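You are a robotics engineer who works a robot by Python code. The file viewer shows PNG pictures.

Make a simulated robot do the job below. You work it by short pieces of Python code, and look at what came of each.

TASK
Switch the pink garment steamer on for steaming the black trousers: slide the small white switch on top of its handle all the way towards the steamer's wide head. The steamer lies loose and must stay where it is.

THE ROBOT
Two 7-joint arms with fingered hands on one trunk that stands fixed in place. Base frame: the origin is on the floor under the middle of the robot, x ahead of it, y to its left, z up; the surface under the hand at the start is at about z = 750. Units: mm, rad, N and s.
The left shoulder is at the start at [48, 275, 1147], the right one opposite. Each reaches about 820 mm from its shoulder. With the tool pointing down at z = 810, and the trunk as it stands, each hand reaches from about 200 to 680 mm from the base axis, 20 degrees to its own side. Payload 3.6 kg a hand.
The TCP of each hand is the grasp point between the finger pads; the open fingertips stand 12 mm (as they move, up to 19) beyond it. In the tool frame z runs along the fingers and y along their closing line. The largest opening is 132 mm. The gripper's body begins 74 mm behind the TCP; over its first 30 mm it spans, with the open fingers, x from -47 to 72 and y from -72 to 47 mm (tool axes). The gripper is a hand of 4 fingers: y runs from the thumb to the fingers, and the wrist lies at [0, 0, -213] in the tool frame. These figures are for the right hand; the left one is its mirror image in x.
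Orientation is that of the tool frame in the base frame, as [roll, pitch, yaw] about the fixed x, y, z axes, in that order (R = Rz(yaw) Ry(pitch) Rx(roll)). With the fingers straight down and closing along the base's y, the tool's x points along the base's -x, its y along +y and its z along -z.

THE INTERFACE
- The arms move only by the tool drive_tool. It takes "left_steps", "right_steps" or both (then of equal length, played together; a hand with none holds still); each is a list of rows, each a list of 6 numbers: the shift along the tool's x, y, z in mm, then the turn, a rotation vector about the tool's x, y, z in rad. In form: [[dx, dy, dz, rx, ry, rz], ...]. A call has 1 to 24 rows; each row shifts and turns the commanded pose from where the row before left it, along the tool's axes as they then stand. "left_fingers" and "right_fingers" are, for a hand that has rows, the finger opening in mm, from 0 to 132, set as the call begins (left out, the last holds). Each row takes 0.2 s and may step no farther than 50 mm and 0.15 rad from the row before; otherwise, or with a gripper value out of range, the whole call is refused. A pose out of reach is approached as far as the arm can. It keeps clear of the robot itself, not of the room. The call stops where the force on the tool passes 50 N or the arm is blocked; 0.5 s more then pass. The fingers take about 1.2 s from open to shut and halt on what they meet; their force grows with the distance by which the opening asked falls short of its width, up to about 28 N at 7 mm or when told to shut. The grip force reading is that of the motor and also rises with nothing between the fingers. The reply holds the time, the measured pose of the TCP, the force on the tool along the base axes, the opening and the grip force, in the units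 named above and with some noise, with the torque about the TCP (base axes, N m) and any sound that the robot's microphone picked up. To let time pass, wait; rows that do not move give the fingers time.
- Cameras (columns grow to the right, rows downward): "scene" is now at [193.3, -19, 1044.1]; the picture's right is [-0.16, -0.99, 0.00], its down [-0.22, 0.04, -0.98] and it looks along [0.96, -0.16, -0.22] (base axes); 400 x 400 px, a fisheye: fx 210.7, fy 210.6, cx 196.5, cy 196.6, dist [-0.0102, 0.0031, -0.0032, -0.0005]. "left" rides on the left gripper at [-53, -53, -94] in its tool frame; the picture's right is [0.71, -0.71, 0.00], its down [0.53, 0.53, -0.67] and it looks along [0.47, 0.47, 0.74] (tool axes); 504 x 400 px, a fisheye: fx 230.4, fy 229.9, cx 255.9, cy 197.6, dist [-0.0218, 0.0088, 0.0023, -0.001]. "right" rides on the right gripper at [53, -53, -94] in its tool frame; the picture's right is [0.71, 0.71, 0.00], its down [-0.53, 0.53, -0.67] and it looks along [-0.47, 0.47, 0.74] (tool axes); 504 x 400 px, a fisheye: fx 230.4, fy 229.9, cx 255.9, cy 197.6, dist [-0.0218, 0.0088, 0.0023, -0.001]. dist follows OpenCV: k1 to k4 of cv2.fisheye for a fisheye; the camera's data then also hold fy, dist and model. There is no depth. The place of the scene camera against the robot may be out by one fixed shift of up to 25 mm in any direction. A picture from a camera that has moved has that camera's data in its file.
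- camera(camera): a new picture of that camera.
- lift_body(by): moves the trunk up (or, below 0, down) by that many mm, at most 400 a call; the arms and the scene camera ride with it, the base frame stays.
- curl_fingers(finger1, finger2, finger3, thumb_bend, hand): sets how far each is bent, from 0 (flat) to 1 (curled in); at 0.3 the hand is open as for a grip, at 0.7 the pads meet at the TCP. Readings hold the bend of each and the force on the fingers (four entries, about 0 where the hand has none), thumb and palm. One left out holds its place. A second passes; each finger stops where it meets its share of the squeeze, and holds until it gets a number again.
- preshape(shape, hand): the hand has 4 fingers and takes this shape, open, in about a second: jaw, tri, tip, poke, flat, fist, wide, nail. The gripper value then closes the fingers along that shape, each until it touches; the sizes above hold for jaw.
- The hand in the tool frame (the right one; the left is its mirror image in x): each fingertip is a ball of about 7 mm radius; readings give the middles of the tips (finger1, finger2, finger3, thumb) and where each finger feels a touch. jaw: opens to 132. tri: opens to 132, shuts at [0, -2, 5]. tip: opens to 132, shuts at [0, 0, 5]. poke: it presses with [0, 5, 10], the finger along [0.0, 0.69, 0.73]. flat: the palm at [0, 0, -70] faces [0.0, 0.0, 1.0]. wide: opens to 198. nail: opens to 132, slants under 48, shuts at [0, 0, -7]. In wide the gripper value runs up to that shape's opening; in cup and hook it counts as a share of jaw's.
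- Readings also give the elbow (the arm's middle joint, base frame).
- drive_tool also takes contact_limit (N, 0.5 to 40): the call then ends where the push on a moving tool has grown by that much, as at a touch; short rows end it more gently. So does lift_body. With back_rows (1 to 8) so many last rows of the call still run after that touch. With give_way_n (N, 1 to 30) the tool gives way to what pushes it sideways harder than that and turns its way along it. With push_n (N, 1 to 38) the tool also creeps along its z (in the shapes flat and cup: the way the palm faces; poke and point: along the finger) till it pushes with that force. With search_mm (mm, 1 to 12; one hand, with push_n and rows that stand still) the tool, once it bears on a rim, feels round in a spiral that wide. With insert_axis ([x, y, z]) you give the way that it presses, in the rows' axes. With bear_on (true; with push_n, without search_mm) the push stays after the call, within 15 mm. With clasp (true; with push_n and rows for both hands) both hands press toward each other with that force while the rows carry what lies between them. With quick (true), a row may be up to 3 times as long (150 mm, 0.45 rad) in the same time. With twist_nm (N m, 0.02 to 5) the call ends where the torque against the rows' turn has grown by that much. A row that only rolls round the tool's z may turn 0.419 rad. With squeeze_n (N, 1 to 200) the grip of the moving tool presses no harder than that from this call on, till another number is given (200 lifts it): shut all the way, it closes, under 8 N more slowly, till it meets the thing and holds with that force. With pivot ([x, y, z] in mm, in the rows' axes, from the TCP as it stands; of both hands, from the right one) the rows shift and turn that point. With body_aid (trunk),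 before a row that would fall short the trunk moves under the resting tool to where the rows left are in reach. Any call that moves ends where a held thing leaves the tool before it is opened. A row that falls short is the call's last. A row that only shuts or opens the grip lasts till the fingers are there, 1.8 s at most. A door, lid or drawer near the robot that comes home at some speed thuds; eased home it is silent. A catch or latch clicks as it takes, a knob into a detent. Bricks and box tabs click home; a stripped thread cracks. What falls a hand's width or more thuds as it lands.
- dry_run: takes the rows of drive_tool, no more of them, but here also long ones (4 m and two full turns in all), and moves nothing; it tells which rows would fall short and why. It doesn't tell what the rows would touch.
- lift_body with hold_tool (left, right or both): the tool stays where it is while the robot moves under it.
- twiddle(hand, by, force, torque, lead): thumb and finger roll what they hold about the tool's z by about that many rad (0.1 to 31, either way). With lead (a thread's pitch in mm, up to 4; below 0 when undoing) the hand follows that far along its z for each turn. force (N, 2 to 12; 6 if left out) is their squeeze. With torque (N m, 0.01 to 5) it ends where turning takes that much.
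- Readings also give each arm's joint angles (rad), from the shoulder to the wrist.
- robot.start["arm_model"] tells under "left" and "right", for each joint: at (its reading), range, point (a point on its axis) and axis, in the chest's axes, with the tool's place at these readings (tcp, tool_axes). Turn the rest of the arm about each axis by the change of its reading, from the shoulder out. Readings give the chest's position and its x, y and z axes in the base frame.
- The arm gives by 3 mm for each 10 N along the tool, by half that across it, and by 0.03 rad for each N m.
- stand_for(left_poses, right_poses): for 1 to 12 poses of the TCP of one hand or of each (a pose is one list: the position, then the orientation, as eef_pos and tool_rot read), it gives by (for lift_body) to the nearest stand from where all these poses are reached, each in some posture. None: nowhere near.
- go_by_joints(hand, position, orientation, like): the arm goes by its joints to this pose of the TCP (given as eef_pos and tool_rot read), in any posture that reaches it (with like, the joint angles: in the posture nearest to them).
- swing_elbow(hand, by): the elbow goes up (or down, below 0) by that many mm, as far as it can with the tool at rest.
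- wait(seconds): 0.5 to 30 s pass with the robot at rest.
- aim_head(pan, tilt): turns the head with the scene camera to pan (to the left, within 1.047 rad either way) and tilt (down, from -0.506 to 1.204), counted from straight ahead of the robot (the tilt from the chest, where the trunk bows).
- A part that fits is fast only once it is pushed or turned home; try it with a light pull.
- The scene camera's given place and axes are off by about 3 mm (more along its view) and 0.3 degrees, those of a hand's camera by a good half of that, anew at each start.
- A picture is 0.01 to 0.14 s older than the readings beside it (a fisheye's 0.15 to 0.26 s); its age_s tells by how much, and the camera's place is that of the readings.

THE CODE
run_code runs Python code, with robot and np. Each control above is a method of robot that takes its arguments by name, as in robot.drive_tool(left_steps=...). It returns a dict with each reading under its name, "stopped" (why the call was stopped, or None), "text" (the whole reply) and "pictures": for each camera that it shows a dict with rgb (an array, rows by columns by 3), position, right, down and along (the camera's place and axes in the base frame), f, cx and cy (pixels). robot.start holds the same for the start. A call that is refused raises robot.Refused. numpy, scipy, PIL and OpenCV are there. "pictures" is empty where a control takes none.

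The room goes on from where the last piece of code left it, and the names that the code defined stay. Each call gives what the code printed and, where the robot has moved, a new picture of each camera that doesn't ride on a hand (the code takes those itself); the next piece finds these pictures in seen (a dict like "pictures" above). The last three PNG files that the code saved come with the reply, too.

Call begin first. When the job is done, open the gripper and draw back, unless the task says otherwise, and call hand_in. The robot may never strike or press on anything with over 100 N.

Request:
begin()

```text
The code runs in /workdir/runs/start0.
time_s: 0.0
left_eef_pos: [419.2, 2.9, 1073.7]
left_tool_rot: [-3.141, 0.002, -3.141]
left_contact_force: [0.4, -0.2, -0.5]
left_torque: [-0.02, 0.0, 0.02]
left_opening: 132.0
left_grasp_force: 0.1
left_shape: jaw
left_bend: [0.3, 0.3, 0.3, 0.3]
left_finger forces: [0.1, 0.0, 0.1, 0.0, 0.1, 0.0]
left_fingertips: [[-73.6, -0.4, 5.0], [0.3, 73.0, 5.3], [72.8, -0.1, 5.0], [0.1, -72.7, 5.1]]
left_joint angles: [1.836, 0.49, -1.161, 1.492, -1.311, 1.735, -0.145]
left_elbow: [349.6, 277.8, 1233.2]
right_eef_pos: [376.2, -345.6, 1160.9]
right_tool_rot: [3.141, -0.002, -3.141]
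right_contact_force: [0.0, 0.5, -0.8]
right_torque: [0.02, -0.01, 0.0]
right_opening: 131.8
right_grasp_force: 0.0
right_shape: jaw
right_bend: [0.3, 0.3, 0.3, 0.3]
right_finger forces: [0.0, 0.0, 0.0, 0.1, 0.0, 0.0]
right_fingertips: [[71.7, -0.1, 5.1], [-0.1, 73.0, 4.8], [-71.1, -0.2, 5.9], [0.2, -73.7, 4.4]]
right_joint angles: [1.604, 1.449, -0.867, 1.854, 2.032, -2.011, -0.653]
right_elbow: [201.9, -533.7, 1242.4]
trunk travel left (down, up): [-400.0, 276.0]
chest position: [9.4, -0.7, 1121.7]
chest axes: [[0.9992, -0.0002, -0.0389], [0.0002, 1.0, 0.0], [0.0389, 0.0, 0.9992]]
head pan, tilt: [-0.162, 0.22]
at 0 s; pictures: scene
```

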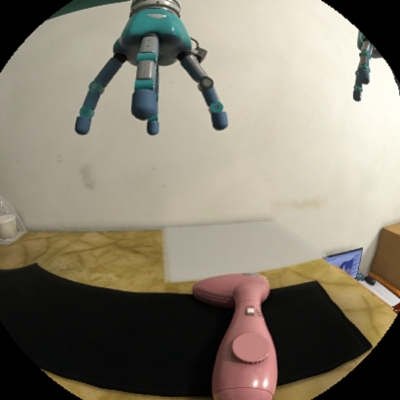

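```python
from PIL import Image
import cv2, json
def save(p,name,scale=2,crop=None):
    im=p['rgb'] if isinstance(p,dict) else p
    if crop is not None:
        x0,y0,x1,y1=crop; im=im[y0:y1,x0:x1]
    im=cv2.resize(im,None,fx=scale,fy=scale,interpolation=cv2.INTER_CUBIC)
    Image.fromarray(im).save(name)
r=robot.aim_head(pan=-0.3,tilt=0.75)
print(r['text'])
print(robot.start.keys())
for c in ['scene','left','right']:
    r=robot.camera(camera=c)
    p=r['pictures'][c]
    print(c,{k:v for k,v in p.items() if k!='rgb'})
    save(p,c+'.png')
print(robot.start['arm_model'])
```

```text
time_s: 1.4
left_eef_pos: [419.2, 2.9, 1073.3]
left_tool_rot: [-3.141, 0.0, -3.141]
left_contact_force: [-0.5, 0.3, -0.1]
left_torque: [-0.01, 0.0, 0.0]
left_opening: 132.0
left_grasp_force: 0.1
left_shape: jaw
left_bend: [0.3, 0.3, 0.3, 0.3]
left_finger forces: [0.1, 0.0, 0.1, 0.0, 0.0, 0.1]
left_fingertips: [[-73.6, -0.4, 5.0], [0.3, 73.0, 5.3], [72.8, -0.1, 5.0], [0.1, -72.7, 5.1]]
left_joint angles: [1.836, 0.49, -1.161, 1.492, -1.311, 1.735, -0.145]
left_elbow: [349.6, 277.8, 1233.2]
right_eef_pos: [376.2, -345.4, 1160.5]
right_tool_rot: [3.141, -0.002, -3.141]
right_contact_force: [0.7, 0.8, 0.0]
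right_torque: [0.0, 0.0, -0.03]
right_opening: 131.8
right_grasp_force: 0.1
right_shape: jaw
right_bend: [0.3, 0.3, 0.3, 0.3]
right_finger forces: [0.0, 0.0, 0.1, 0.1, 0.0, 0.0]
right_fingertips: [[71.7, -0.1, 5.1], [-0.1, 73.0, 4.8], [-71.1, -0.2, 5.9], [0.2, -73.7, 4.4]]
right_joint angles: [1.602, 1.449, -0.867, 1.854, 2.03, -2.011, -0.653]
right_elbow: [201.9, -533.7, 1242.4]
trunk travel left (down, up): [-400.0, 276.0]
chest position: [9.4, -0.7, 1121.7]
chest axes: [[0.9992, -0.0002, -0.0389], [0.0002, 1.0, 0.0], [0.0389, -0.0001, 0.9992]]
head pan, tilt: [-0.3, 0.75]
dict_keys(['stopped', 'text', 'time_s', 'left_eef_pos', 'left_tool_rot', 'left_contact_force', 'left_torque', 'left_opening', 'left_grasp_force', 'left_shape', 'left_bend', 'left_finger forces', 'left_fingertips', 'left_joint angles', 'left_elbow', 'right_eef_pos', 'right_tool_rot', 'right_contact_force', 'right_torque', 'right_opening', 'right_grasp_force', 'right_shape', 'right_bend', 'right_finger forces', 'right_fingertips', 'right_joint angles', 'right_elbow', 'trunk travel left (down, up)', 'chest position', 'chest axes', 'head pan, tilt', 'pictures', 'arm_model'])
scene {'position': array([173.8, -29.9, 984.7]), 'right': array([-2.951e-01, -9.555e-01,  2.000e-04]), 'down': array([-0.6527,  0.2014, -0.7304]), 'along': array([ 0.6978, -0.2157, -0.683 ]), 'f': 210.7, 'cx': 196.5, 'cy': 196.6, 'fy': 210.6, 'dist': array([-0.0102,  0.0031, -0.0032, -0.0005]), 'model': 'fisheye', 'age_s': 0.241}
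left {'position': array([ 472.4,  -49.4, 1167. ]), 'right': array([-0.7074, -0.7068,  0.0031]), 'down': array([-0.524 ,  0.5273,  0.6689]), 'along': array([-0.4743,  0.4715, -0.7434]), 'f': 230.4, 'cx': 255.9, 'cy': 197.6, 'fy': 229.9, 'dist': array([-0.0218,  0.0088,  0.0023, -0.001 ]), 'model': 'fisheye', 'age_s': 0.189}
right {'position': array([ 323.1, -399.8, 1254.3]), 'right': array([-7.067e-01,  7.075e-01,  6.000e-04]), 'down': array([0.5278, 0.5266, 0.6664]), 'along': array([ 0.4712,  0.4714, -0.7456]), 'f': 230.4, 'cx': 255.9, 'cy': 197.6, 'fy': 229.9, 'dist': array([-0.0218,  0.0088,  0.0023, -0.001 ]), 'model': 'fisheye', 'age_s': 0.219}
{'left': {'at': [1.83678, 0.49096, -1.16047, 1.49295, -1.31004, 1.73451, -0.14556], 'range': [[-1.15192, 2.96706], [-0.40143, 2.56563], [-2.56563, 2.56563], [0.03491, 2.51327], [-2.86234, 2.86234], [-2.00713, 2.00713], [-3.00197, 3.00197]], 'point': [[18.9, 214.6, 1.5], [38.3, 275.2, 25.7], [127.0, 285.0, 54.1], [335.6, 279.1, 124.6], [375.6, 194.5, 148.7], [402.3, 3.3, 181.7], [404.4, 3.3, 126.7]], 'axis': [[0.0003, -0.9554, -0.2955], [-0.2636, -0.2851, 0.9215], [-0.9471, -0.105, -0.3034], [0.3148, -0.1186, -0.9417], [-0.1364, 0.9762, -0.1685], [0.9887, 0.1448, 0.0386], [-0.039, 0.0001, 0.9992]], 'slides': [False, False, False, False, False, False, False], 'tcp': [410.6, 3.3, -31.1], 'tool_axes': [[-0.9992, 0.0003, -0.039], [0.0003, 1.0, -0.0001], [0.039, -0.0001, -0.9992]]}, 'right': {'at': [1.60343, 1.44915, -0.86708, 1.85337, 2.03069, -2.01132, -0.6531], 'range': [[-1.15192, 2.96706], [-0.40143, 2.56563], [-2.56563, 2.56563], [0.03491, 2.51327], [-2.86234, 2.86234], [-2.00713, 2.00713], [-3.00197, 3.00197]], 'point': [[18.9, -214.5, 1.5], [39.0, -276.4, 21.3], [77.3, -357.6, 47.8], [186.2, -532.7, 125.6], [252.2, -486.7, 179.2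], [356.6, -346.1, 266.8], [358.7, -346.1, 211.8]], 'axis': [[-0.0003, -0.9553, 0.2956], [0.0335, -0.2954, -0.9548], [0.4088, -0.8677, 0.2828], [-0.6157, -0.0335, 0.7872], [0.5329, 0.7183, 0.4474], [0.7934, -0.6079, 0.0309], [0.0389, 0.0, -0.9992]], 'slides': [False, False, False, False, False, False, False], 'tcp': [364.9, -346.1, 54.0], 'tool_axes': [[-0.9992, 0.0003, -0.0389], [0.0003, 1.0, 0.0], [0.0389, 0.0, -0.9992]]}}
at 1 s; pictures: scene, scene.png, left.png, right.png
```

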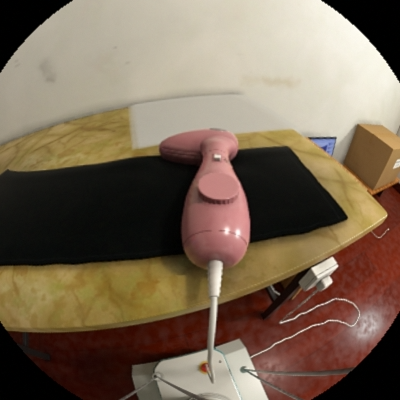

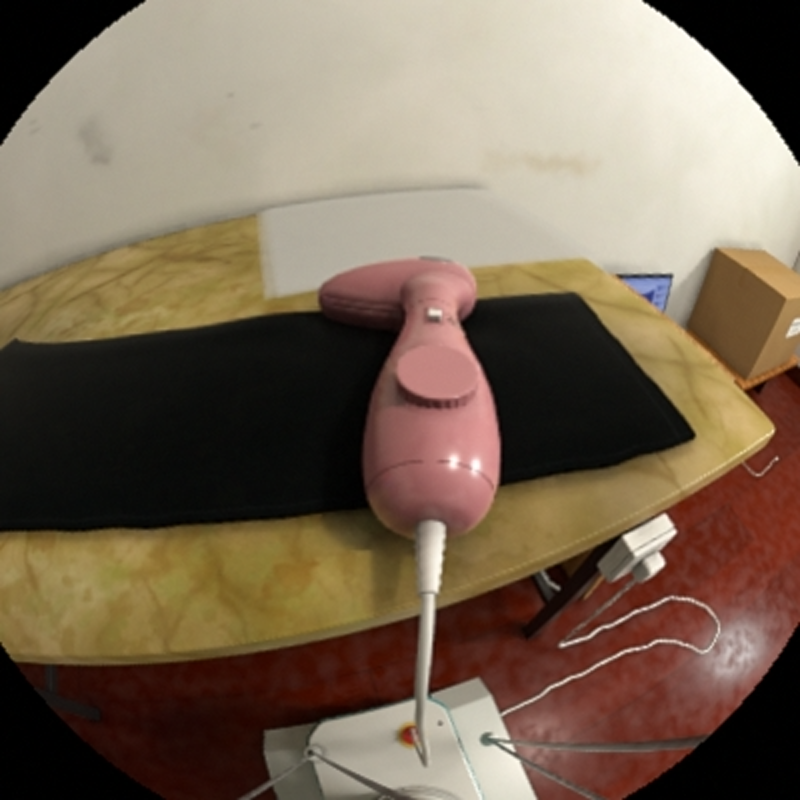

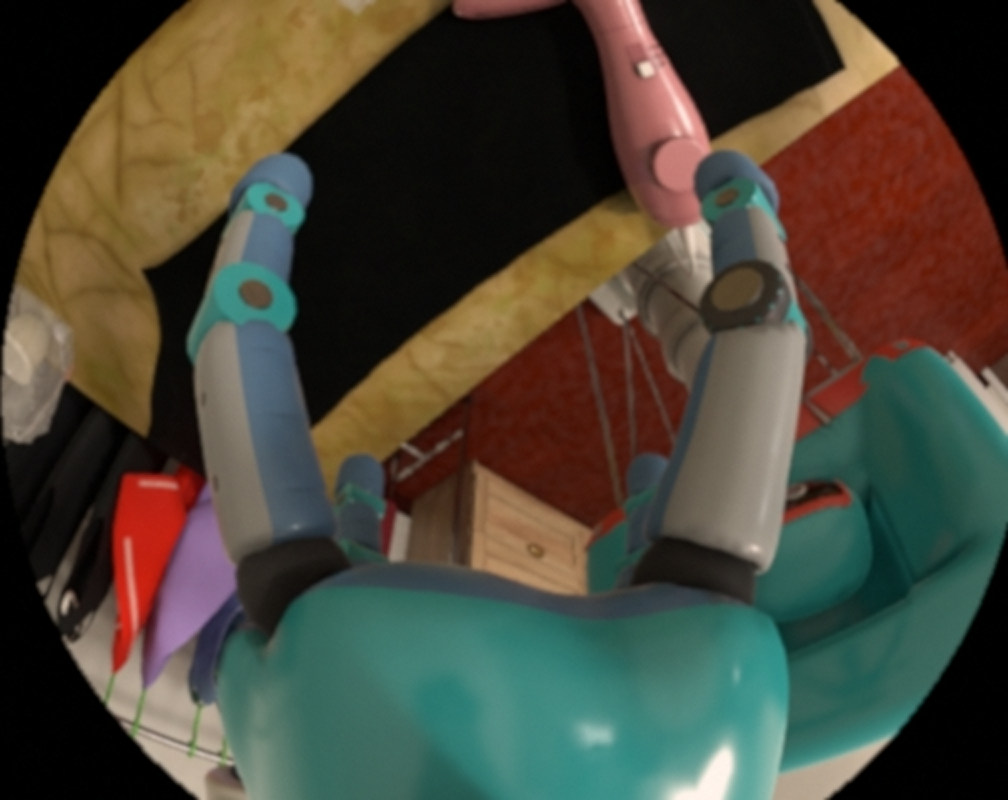

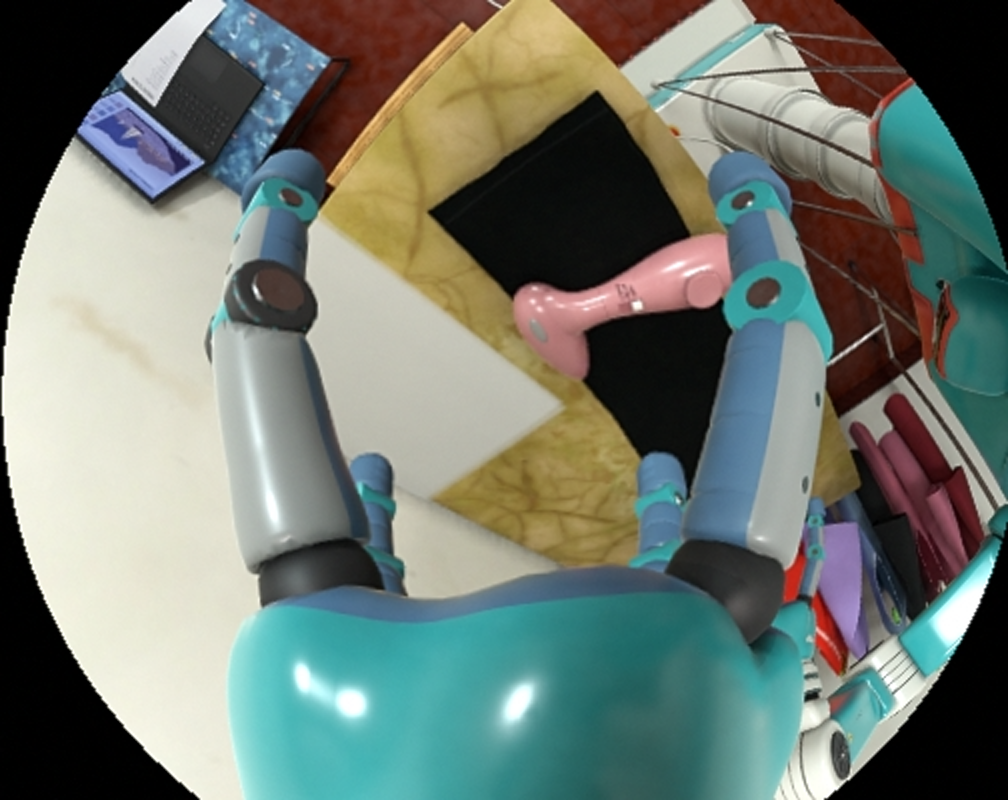

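```python
from scipy.spatial.transform import Rotation as Rot
def ray(p,u,v):
    K=np.array([[p['f'],0,p['cx']],[0,p['fy'],p['cy']],[0,0,1.]])
    x=(u-p['cx'])/p['f']; y=(v-p['cy'])/p['fy']
    td=np.hypot(x,y); th=td; k=p['dist']
    for i in range(20):
        th=td/(1+k[0]*th**2+k[1]*th**4+k[2]*th**6+k[3]*th**8)
    s=np.sin(th)/max(td,1e-9)
    d=x*s*np.array(p['right'])+y*s*np.array(p['down'])+np.cos(th)*np.array(p['along'])
    return np.array(p['position'],float),d/np.linalg.norm(d)
def proj(p,P):
    d=np.array(P,float)-p['position']
    x,y,z=d@p['right'],d@p['down'],d@p['along']
    rr=np.hypot(x,y); th=np.arctan2(rr,z);k=p['dist']
    td=th*(1+k[0]*th**2+k[1]*th**4+k[2]*th**6+k[3]*th**8)
    return np.array([p['cx']+p['f']*td*x/rr,p['cy']+p['fy']*td*y/rr])
def tri(obs):
    A=np.zeros((3,3));b=np.zeros(3);R=[]
    for p,u,v in obs:
        o,d=ray(p,u,v);M=np.eye(3)-np.outer(d,d);A+=M;b+=M@o;R.append((o,M))
    X=np.linalg.solve(A,b)
    return X,[round(float(np.linalg.norm(M@(X-o))),1) for o,M in R]
def onz(p,u,v,z):
    o,d=ray(p,u,v);return o+d*(z-o[2])/d[2]
def cam(c): return robot.camera(camera=c)['pictures'][c]
P0={c:cam(c) for c in ['scene','left','right']}
print(tri([(P0['scene'],217,157.5),(P0['left'],323,34),(P0['right'],318.5,152.5)]))
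print(tri([(P0['left'],323,34),(P0['right'],318.5,152.5)]))
print('cap',tri([(P0['scene'],219,186.5),(P0['left'],340,82),(P0['right'],352,145)]))
save(P0['scene'],'scene.png',6,(150,115,270,275))
save(P0['left'],'left.png',6,(220,0,380,125))
save(P0['right'],'right.png',6,(245,100,385,200))
```

```text
(array([ 403.72368231, -124.55325207,  825.0356289 ]), [6.4, 6.9, 1.2])
(array([ 404.38776588, -119.63591647,  816.25949613]), [0.2, 0.2])
cap (array([332.66110836, -96.68515546, 836.72775037]), [7.6, 7.8, 0.9])
at 1 s; pictures: scene.png, left.png, right.png
```

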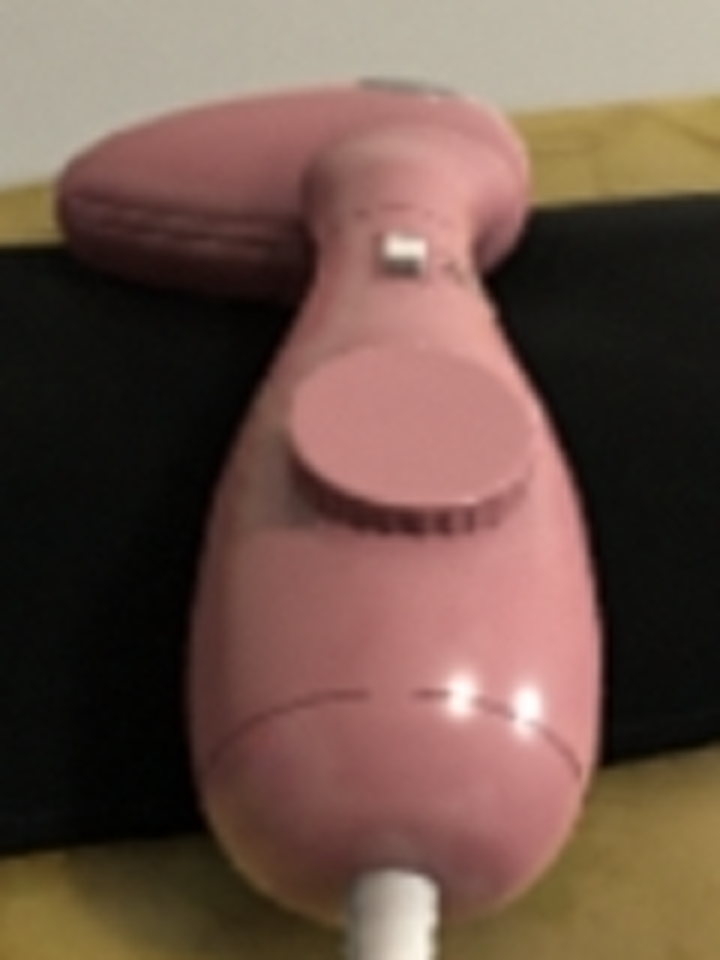

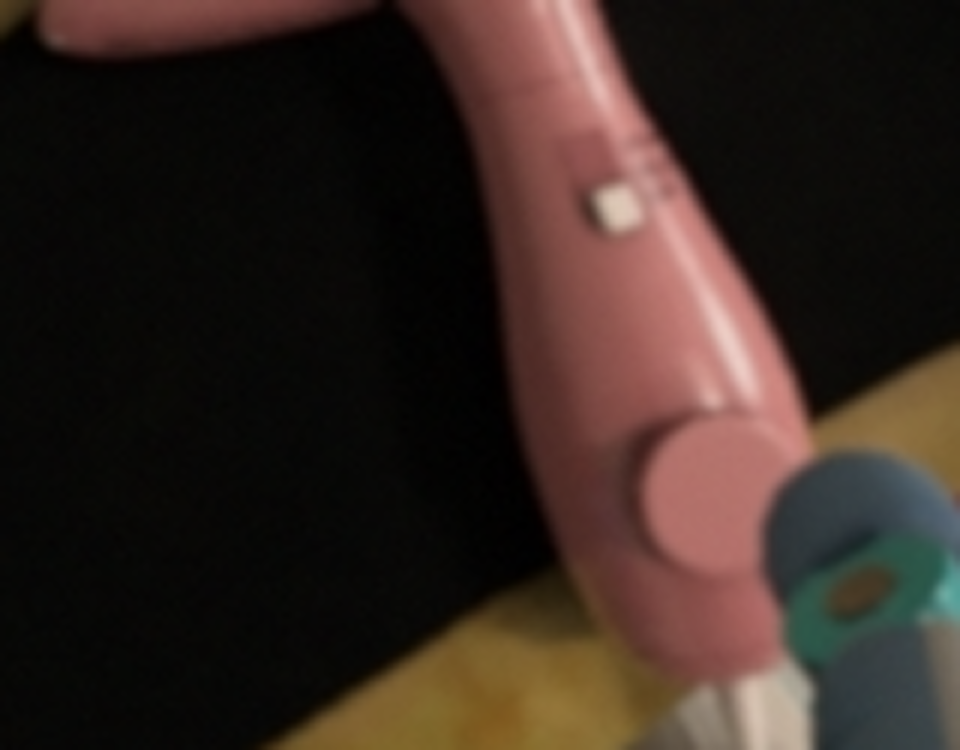

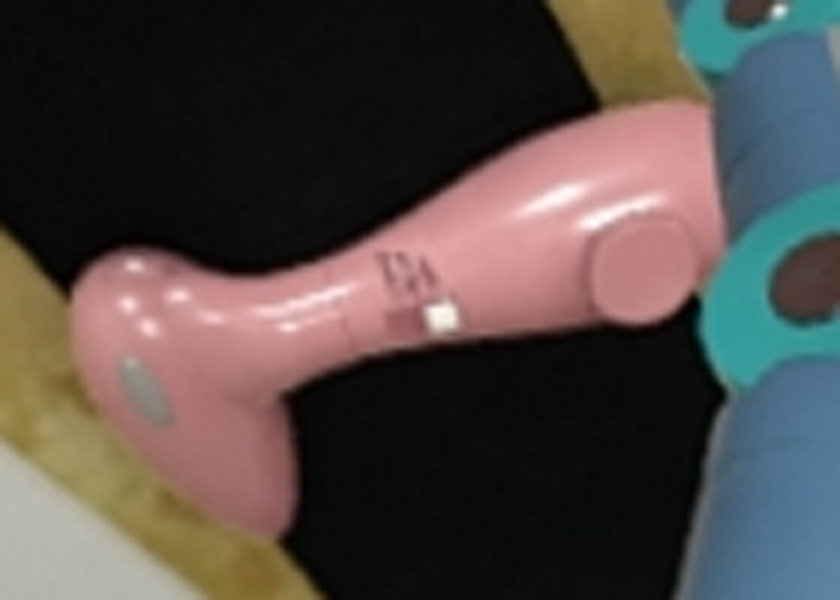

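```python
last={}
def state():
    r=robot.camera(camera='scene'); last.update(r); return r
def pose(h,r=None):
    r=r or state()
    return np.array(r[h+'_eef_pos'],float),Rot.from_euler('xyz',r[h+'_tool_rot'])
def rows_to(p0,R0,p1,R1,step=30,astep=0.12,n=None):
    rv=(R0.inv()*R1).as_rotvec()
    if n is None: n=max(1,int(np.ceil(max(np.linalg.norm(p1-p0)/step,np.linalg.norm(rv)/astep))))
    rows=[];R=R0
    for i in range(n):
        rows.append([float(x) for x in list(R.inv().apply((p1-p0)/n))+list(rv/n)])
        R=R*Rot.from_rotvec(rv/n)
    return rows
def brief(r,h):
    print(h,'stopped:',r['stopped'],'pos',r[h+'_eef_pos'],'rot',r[h+'_tool_rot'],'F',r[h+'_contact_force'],'T',r[h+'_torque'],'open',r[h+'_opening'],'ff',r[h+'_finger forces'],'elbow',r[h+'_elbow'])
    for l in r['text'].split('\n'):
        if any(w in l.lower() for w in ['sound','heard','short','touch','mean','note']): print('   >>',l)
def move(h,p1,R1=None,step=30,astep=0.12,dry=False,**kw):
    p0,R0=pose(h)
    if R1 is None:R1=R0
    rows=rows_to(p0,R0,np.array(p1,float),R1,step,astep)
    if dry:
        r=robot.dry_run(**{h+'_steps':rows[:24]}); print(r['text']); return r
    for i in range(0,len(rows),24):
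        r=robot.drive_tool(**{h+'_steps':rows[i:i+24]},**kw)
        if r['stopped']: break
    last.update(r);brief(r,h);return r
def down(yaw=0): return Rot.from_euler('z',yaw)*Rot.from_euler('xyz',[np.pi,0,np.pi])
move('left',[419,140,1074],down())
move('right',[400,-150,1080],down())
Pa=cam('right');save(Pa,'a.png')
move('right',[420,-120,960],down())
Pb=cam('right');save(Pb,'b.png')
```

```text
Traceback (most recent call last):
  File "code3", line 31, in <module>
    move('left',[419,140,1074],down())
    ~~~~^^^^^^^^^^^^^^^^^^^^^^^^^^^^^^
  File "code3", line 21, in move
    p0,R0=pose(h)
          ~~~~^^^
  File "code3", line 7, in pose
    return np.array(r[h+'_eef_pos'],float),Rot.from_euler('xyz',r[h+'_tool_rot'])
                    ~^^^^^^^^^^^^^^
KeyError: 'left_eef_pos'
at 1 s; pictures: none, as the robot has not moved
```

```python
def state():
    r=robot.wait(seconds=0.5); last.update(r); return r
def pose(h,r=None):
    r=r or last
    return np.array(r[h+'_eef_pos'],float),Rot.from_euler('xyz',r[h+'_tool_rot'])
state()
move('left',[419,140,1074],down())
move('right',[400,-150,1080],down())
Pa=cam('right');save(Pa,'a.png')
move('right',[420,-120,960],down())
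Pb=cam('right');save(Pb,'b.png')
```

```text
left stopped: None pos [418.8, 139.6, 1076.7] rot [-3.141, 0.0, -3.141] F [0.1, 0.4, -0.5] T [-0.04, -0.01, 0.02] open 132.0 ff [0.1, 0.0, 0.0, 0.0, 0.1, 0.0] elbow [324.2, 406.1, 1224.4]
right stopped: None pos [400.5, -150.0, 1081.8] rot [3.141, -0.002, -3.141] F [1.0, -0.1, 0.8] T [0.01, -0.02, 0.02] open 131.8 ff [0.1, 0.1, 0.0, 0.0, 0.0, 0.0] elbow [313.6, -419.6, 1243.3]
right stopped: None pos [421.0, -121.4, 959.6] rot [3.141, -0.004, -3.141] F [0.4, 0.7, -0.1] T [0.0, -0.02, -0.03] open 131.8 ff [0.0, 0.1, 0.0, 0.0, 0.0, 0.1] elbow [336.0, -398.8, 1178.9]
at 8 s; pictures: scene, a.png, b.png
```

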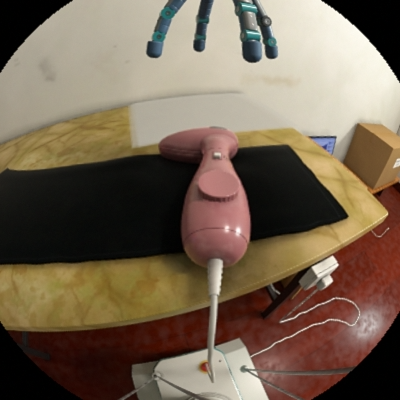

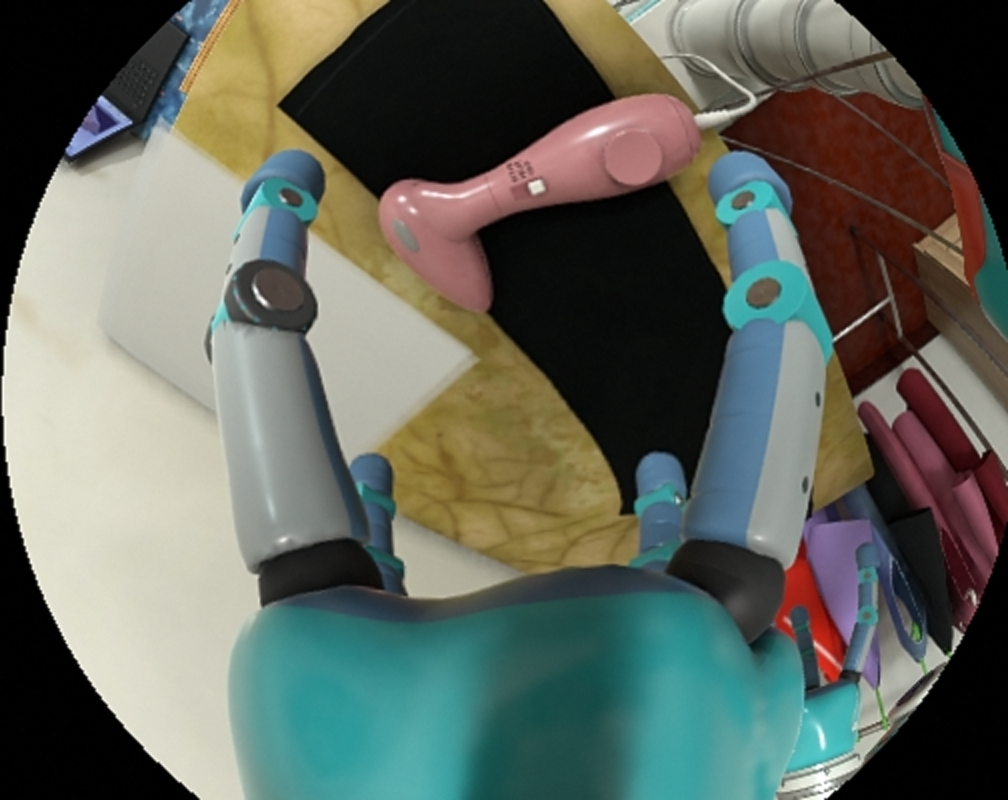

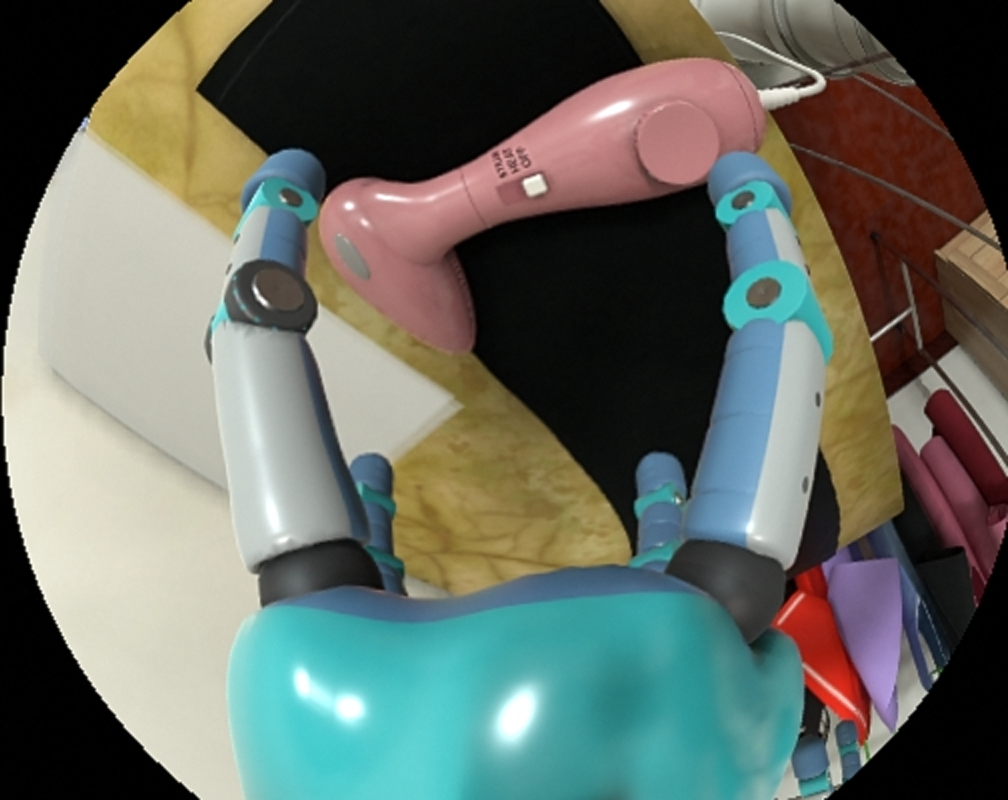

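```python
move('right',[440,-90,885],down())
state();Pc=cam('right');save(Pc,'a.png')
move('right',[385,-150,885],down())
state();Pd=cam('right');save(Pd,'b.png')
move('right',[440,-150,885],down())
state();Pe=cam('right');save(Pe,'c.png')
S=np.array([404.4,-119.6,816.3])
for p in (Pa,Pb,Pc,Pd,Pe): print(proj(p,S),p['position'])
```

```text
right stopped: None pos [438.8, -90.4, 884.0] rot [-3.139, 0.003, -3.142] F [-0.2, 1.1, 0.1] T [-0.01, -0.02, 0.01] open 131.8 ff [0.0, 0.0, 0.0, 0.0, 0.1, 0.0] elbow [346.1, -362.4, 1135.6]
right stopped: None pos [386.0, -148.6, 885.7] rot [3.141, 0.0, 3.141] F [0.2, -0.6, 0.5] T [-0.05, 0.01, 0.03] open 131.8 ff [0.1, 0.0, 0.1, 0.0, 0.0, 0.0] elbow [322.2, -426.0, 1143.8]
right stopped: None pos [438.9, -150.8, 885.4] rot [3.14, -0.005, 3.141] F [-0.3, 0.1, 0.0] T [0.04, -0.01, 0.01] open 131.8 ff [0.0, 0.0, 0.0, 0.0, 0.0, 0.0] elbow [330.0, -415.3, 1142.4]
[267.40787754  92.99365077] [ 346.1 -203.7 1175. ]
[266.75459668  92.30582175] [ 366.4 -174.2 1053.2]
[260.67209711  71.18471238] [ 384.9 -142.3  978.7]
[263.28942414 164.90187966] [ 331.6 -201.1  979.1]
[315.27293591 128.79769887] [ 385.5 -204.4  978.5]
at 12 s; pictures: scene, a.png, b.png, c.png
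```

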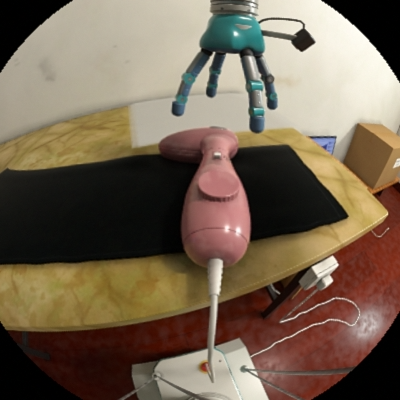

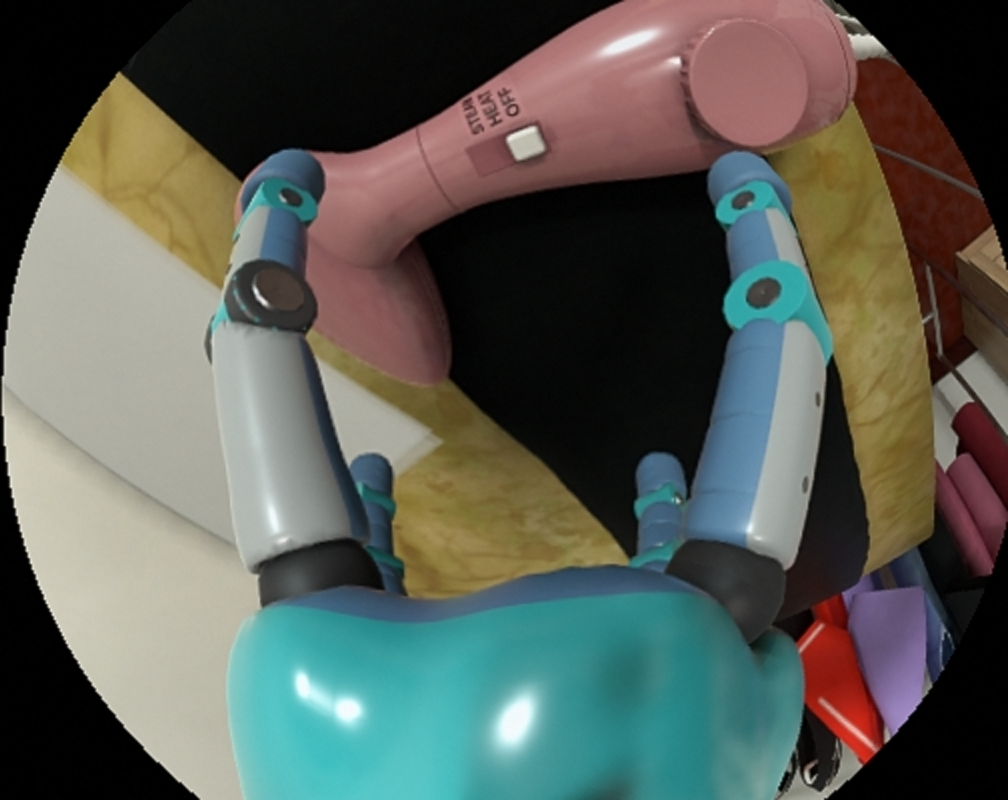

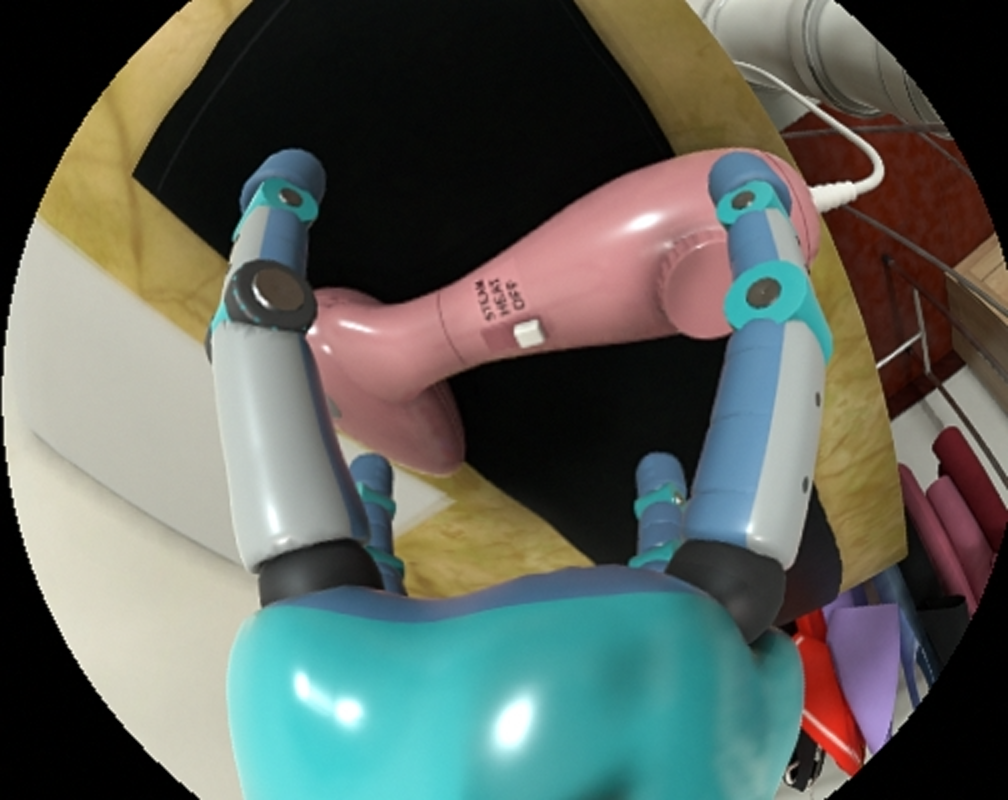

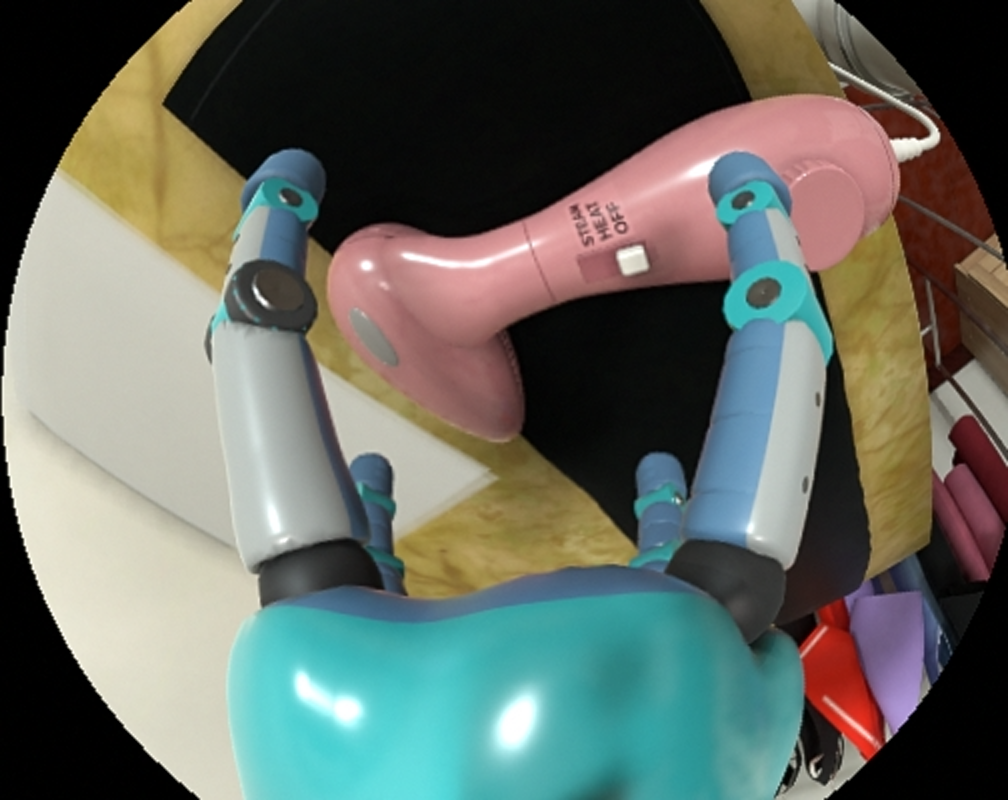

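```python
def zoom(p,P,name,half=32,scale=14):
    u,v=proj(p,P); x0=int(u)-half;y0=max(0,int(v)-half)
    save(p,name,scale,(x0,y0,x0+2*half,y0+2*half)); print(name,'origin',x0,y0,'scale',scale)
    return lambda a,b:(p,x0+(a+.5)/scale-.5,y0+(b+.5)/scale-.5)
zc=zoom(Pc,S,'a.png');zd=zoom(Pd,S,'b.png');ze=zoom(Pe,S,'c.png')
```

```text
a.png origin 228 39 scale 14
b.png origin 231 132 scale 14
c.png origin 283 96 scale 14
at 12 s; pictures: a.png, b.png, c.png
```

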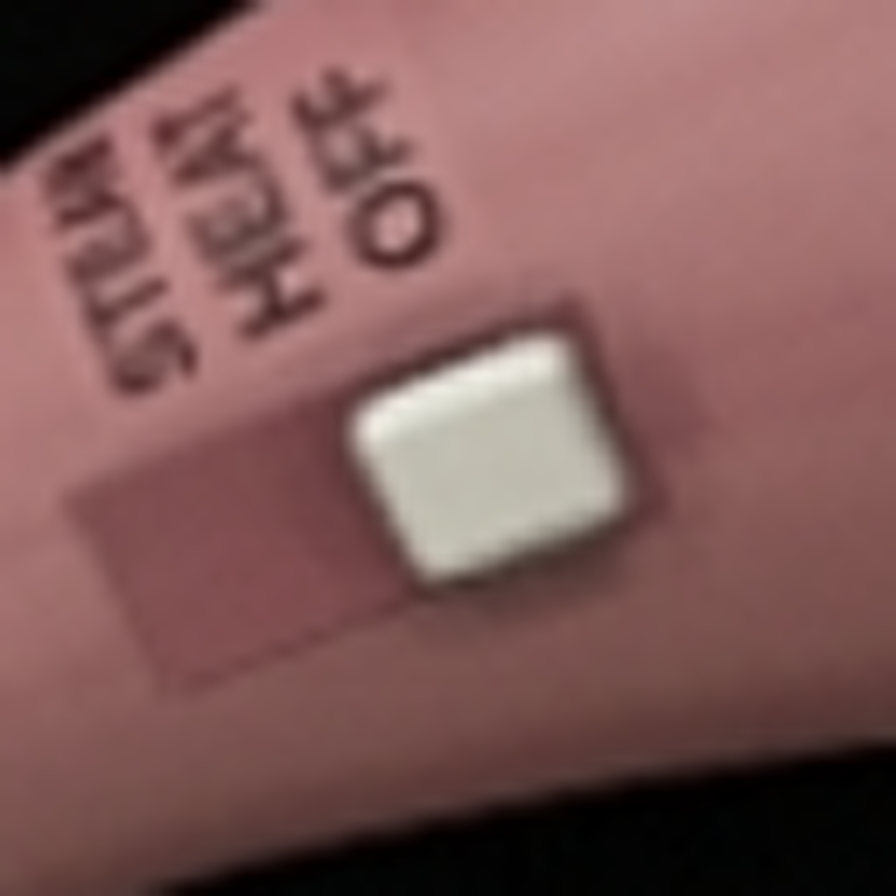

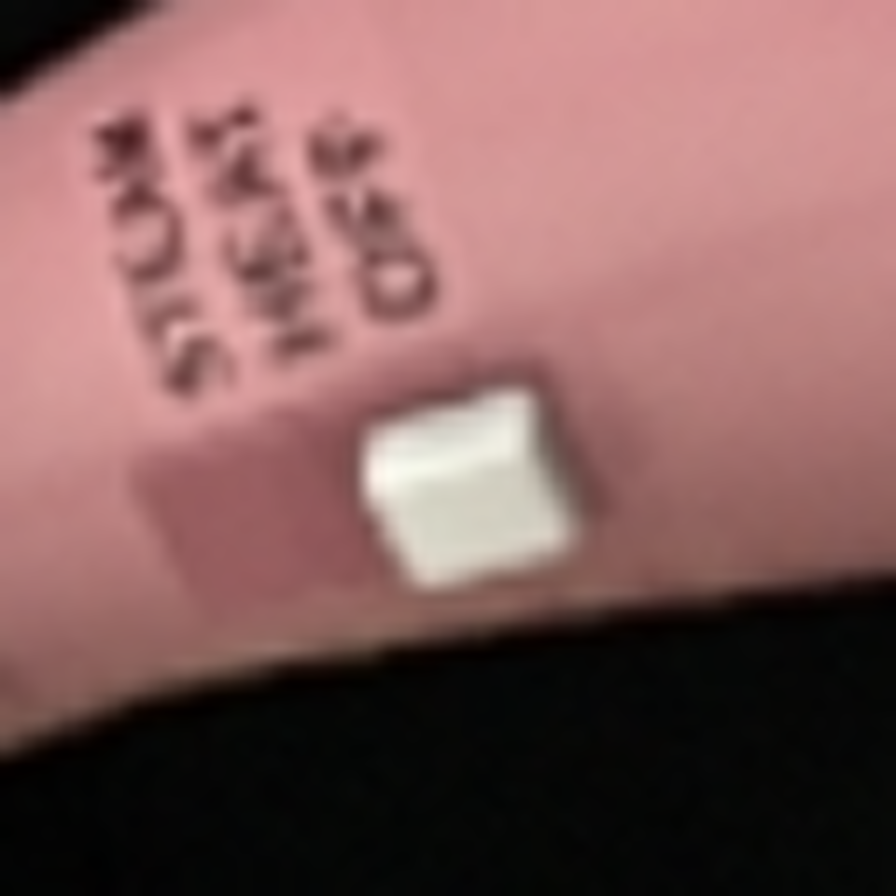

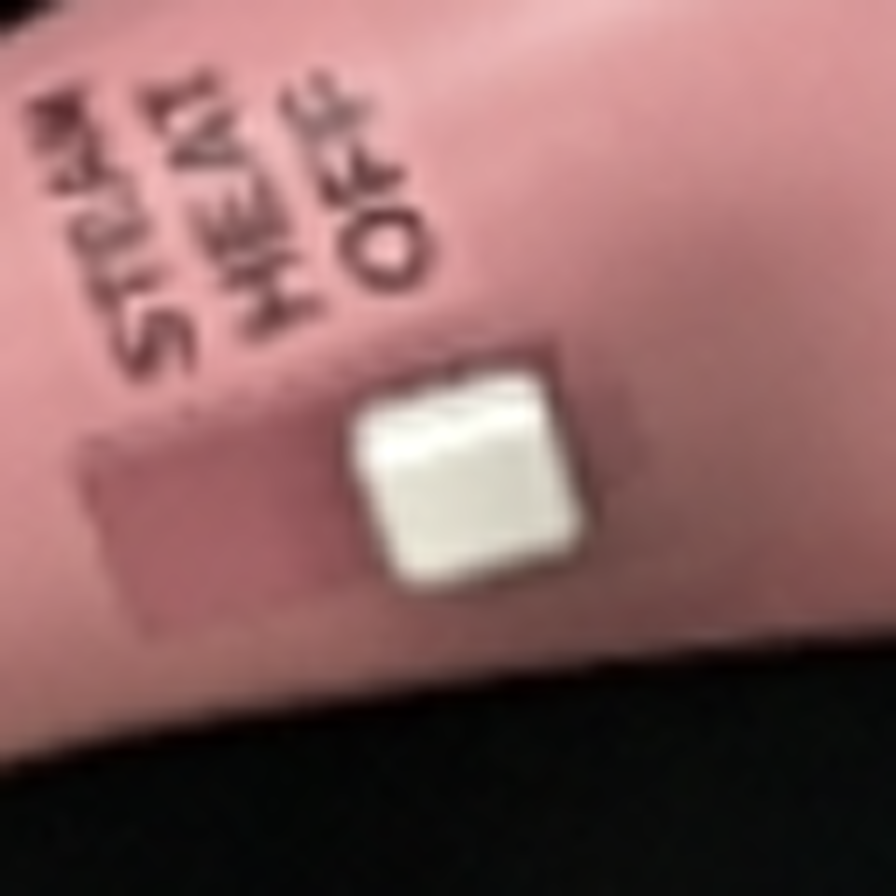

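```python
np.set_printoptions(precision=2,suppress=True)
F={}
F['slot far right']=tri([zc(62,497),zd(128,460),ze(72,447)])
F['slot far left']=tri([zc(172,703),zd(208,622),ze(145,645)])
F['slot near right']=tri([zc(580,293),zd(540,355),ze(555,338)])
F['top far right']=tri([zc(365,455),zd(372,495),ze(365,468)])
F['top far left']=tri([zc(428,588),zd(420,594),ze(405,596)])
F['top near left']=tri([zc(635,508),zd(582,543),ze(588,545)])
F['top near right']=tri([zc(572,372),zd(535,450),ze(552,420)])
F['bot far right']=tri([zc(348,405),zd(360,432),ze(350,408)])
F['bot near right']=tri([zc(555,328),zd(528,385),ze(535,366)])
F['O']=tri([zc(397,225),zd(398,290),ze(386,248)])
F['S']=tri([zc(150,362),zd(193,372),ze(155,347)])
h=lambda p,a,b:(p,(a+.5)/2-.5,(b+.5)/2-.5)
F['cap']=tri([h(Pa,633,157),h(Pb,678,143),h(Pc,748,82)])
F['grey']=tri([h(Pa,405,235),h(Pb,352,256),h(Pe,374,336)])
F['head tip']=tri([h(Pa,484,312),h(Pb,464,353),h(Pc,438,386),h(Pd,452,474),h(Pe,510,441)])
F['cord']=tri([h(Pa,697,121),h(Pb,762,100),h(Pd,815,198),h(Pe,895,150)])
F['trouser corner']=tri([h(Pa,278,104),h(Pb,196,90),h(Pd,132,175),h(Pe,163,104)])
for k,v in F.items():print(k,v)
```

```text
slot far right (array([ 421.19, -132.02,  810.  ]), [0.2, 0.4, 0.5])
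slot far left (array([ 425.74, -120.31,  811.9 ]), [0.7, 0.4, 0.4])
slot near right (array([ 394.97, -122.12,  816.57]), [0.7, 0.3, 0.4])
top far right (array([ 407.93, -123.6 ,  818.81]), [0.6, 0.6, 0.7])
top far left (array([ 410.74, -116.57,  819.77]), [0.7, 0.3, 0.6])
top near left (array([ 400.62, -112.88,  820.96]), [0.9, 0.2, 0.7])
top near right (array([ 397.82, -120.09,  821.01]), [0.8, 0.5, 0.7])
bot far right (array([ 406.87, -125.62,  815.46]), [0.3, 0.4, 0.5])
bot near right (array([ 396.9 , -121.54,  816.92]), [0.5, 0.3, 0.5])
O (array([ 399.08, -130.46,  813.12]), [0.7, 0.7, 0.9])
S (array([ 413.03, -133.94,  810.9 ]), [0.6, 0.4, 0.6])
cap (array([331.78, -92.25, 832.08]), [1.1, 1.9, 0.8])
grey (array([ 513.61, -166.16,  804.39]), [0.7, 1.9, 1.2])
head tip (array([533.  , -56.54, 786.4 ]), [1.2, 3.0, 1.9, 1.0, 1.5])
cord (array([264.95, -72.66, 798.66]), [1.0, 3.8, 2.0, 2.8])
trouser corner (array([ 510.45, -346.34,  752.32]), [1.4, 3.4, 1.0, 1.7])
at 12 s; pictures: none, as the robot has not moved
```

```python
move('right',[420,-150,930],down())
r=robot.preshape(shape='poke',hand='right');last.update(r);print(r['text'])
state()
Pp=cam('right');save(Pp,'a.png')
robot.aim_head(pan=-0.35,tilt=0.35)
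save(cam('scene'),'b.png',4,(100,20,300,300))
yaw=np.radians(-20.6)
A=np.array([np.cos(yaw),np.sin(yaw),0]);L=np.array([-np.sin(yaw),np.cos(yaw),0]);Z=np.array([0,0,1.])
S=np.array([404.3,-118.3,820.1])
def W(a,l,z): return np.array([S[0],S[1],0])+a*A+l*L+z*Z
def loc(P): d=np.array(P)-S; return np.array([d@A,d@L,P[2]])
def projN(p,P):
    d=P-p['position']
    x,y,z=d@p['right'],d@p['down'],d@p['along']
    rr=np.hypot(x,y)+1e-9; th=np.arctan2(rr,z);k=p['dist']
    td=th*(1+k[0]*th**2+k[1]*th**4+k[2]*th**6+k[3]*th**8)
    return p['cx']+p['f']*td*x/rr,p['cy']+p['fy']*td*y/rr
def ortho(p,z,ar=(-170,160),lr=(-70,130),s=3):
    a,l=np.meshgrid(np.arange(ar[0],ar[1],1/s),np.arange(lr[1],lr[0],-1/s))
    P=np.array([S[0],S[1],z])+a[...,None]*A+l[...,None]*L
    u,v=projN(p,P)
    im=cv2.remap(p['rgb'],u.astype('f4'),v.astype('f4'),cv2.INTER_CUBIC)
    for aa in range(-160,161,20):
        x=int((aa-ar[0])*s);cv2.line(im,(x,0),(x,im.shape[0]),(0,160,160),1);cv2.putText(im,str(aa),(x+2,12),0,.4,(255,255,0))
    for ll in range(-60,130,20):
        y=int((lr[1]-ll)*s);cv2.line(im,(0,y),(im.shape[1],y),(0,160,160),1);cv2.putText(im,str(ll),(2,y-2),0,.4,(255,255,0))
    return im
Image.fromarray(np.vstack([ortho(Pa,785),ortho(Pe,785)])).save('c.png')
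for k,v in F.items():print(k,loc(v[0]))
```

```text
right stopped: None pos [419.6, -148.7, 929.5] rot [3.139, 0.003, -3.141] F [0.5, -0.7, 0.3] T [0.0, 0.03, 0.05] open 131.8 ff [0.1, 0.0, 0.0, 0.0, 0.0, 0.0] elbow [324.4, -420.7, 1164.1]
time_s: 14.8
left_eef_pos: [418.0, 139.0, 1075.9]
left_tool_rot: [-3.141, 0.0, -3.141]
left_contact_force: [0.3, 0.7, 0.1]
left_torque: [0.02, -0.01, 0.01]
left_opening: 132.0
left_grasp_force: 0.1
left_shape: jaw
left_bend: [0.3, 0.3, 0.3, 0.3]
left_finger forces: [0.1, 0.0, 0.0, 0.1, 0.1, 0.1]
left_fingertips: [[-73.6, -0.4, 5.0], [0.3, 73.0, 5.3], [72.8, -0.1, 5.0], [0.1, -72.7, 5.1]]
left_joint angles: [1.703, 0.885, -1.093, 1.794, -1.271, 1.775, -0.246]
left_elbow: [323.7, 404.9, 1222.5]
right_eef_pos: [419.7, -148.8, 929.1]
right_tool_rot: [3.139, 0.001, -3.141]
right_contact_force: [0.0, -0.1, 0.0]
right_torque: [-0.03, -0.01, 0.0]
right_opening: 0.1
right_grasp_force: 0.1
right_shape: poke
right_bend: [0.76, 0.77, 0.76, 0.92]
right_finger forces: [0.1, 0.0, 0.0, 0.1, 0.1, 0.0]
right_fingertips: [[17.7, -0.1, -24.4], [-0.5, 16.8, -23.6], [-17.9, -0.1, -24.3], [-0.1, 0.3, 5.5]]
right_joint angles: [1.513, 0.888, -1.316, 1.925, 1.634, -1.494, -0.227]
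right_elbow: [324.4, -420.7, 1164.1]
trunk travel left (down, up): [-400.0, 276.0]
chest position: [9.8, -0.4, 1120.4]
chest axes: [[0.9992, 0.0, -0.0399], [0.0, 1.0, 0.0], [0.0399, 0.0, 0.9992]]
head pan, tilt: [-0.3, 0.75]
slot far right [ 20.64  -6.9  810.  ]
slot far left [ 20.77   5.66 811.9 ]
slot near right [ -7.39  -6.86 816.57]
top far right [  5.26  -3.68 818.81]
top far left [  5.42   3.89 819.77]
top near left [ -5.36   3.78 820.96]
top near right [ -5.44  -3.95 821.01]
bot far right [  4.98  -5.94 815.46]
bot near right [ -5.79  -5.64 816.92]
O [ -0.6  -13.22 813.12]
S [ 13.67 -11.57 810.9 ]
cap [-77.05  -1.13 832.08]
grey [119.16  -6.34 804.39]
head tip [ 98.74 103.09 786.4 ]
cord [-146.5    -6.31  798.66]
trouser corner [ 179.59 -176.11  752.32]
at 17 s; pictures: scene, a.png, b.png, c.png
```

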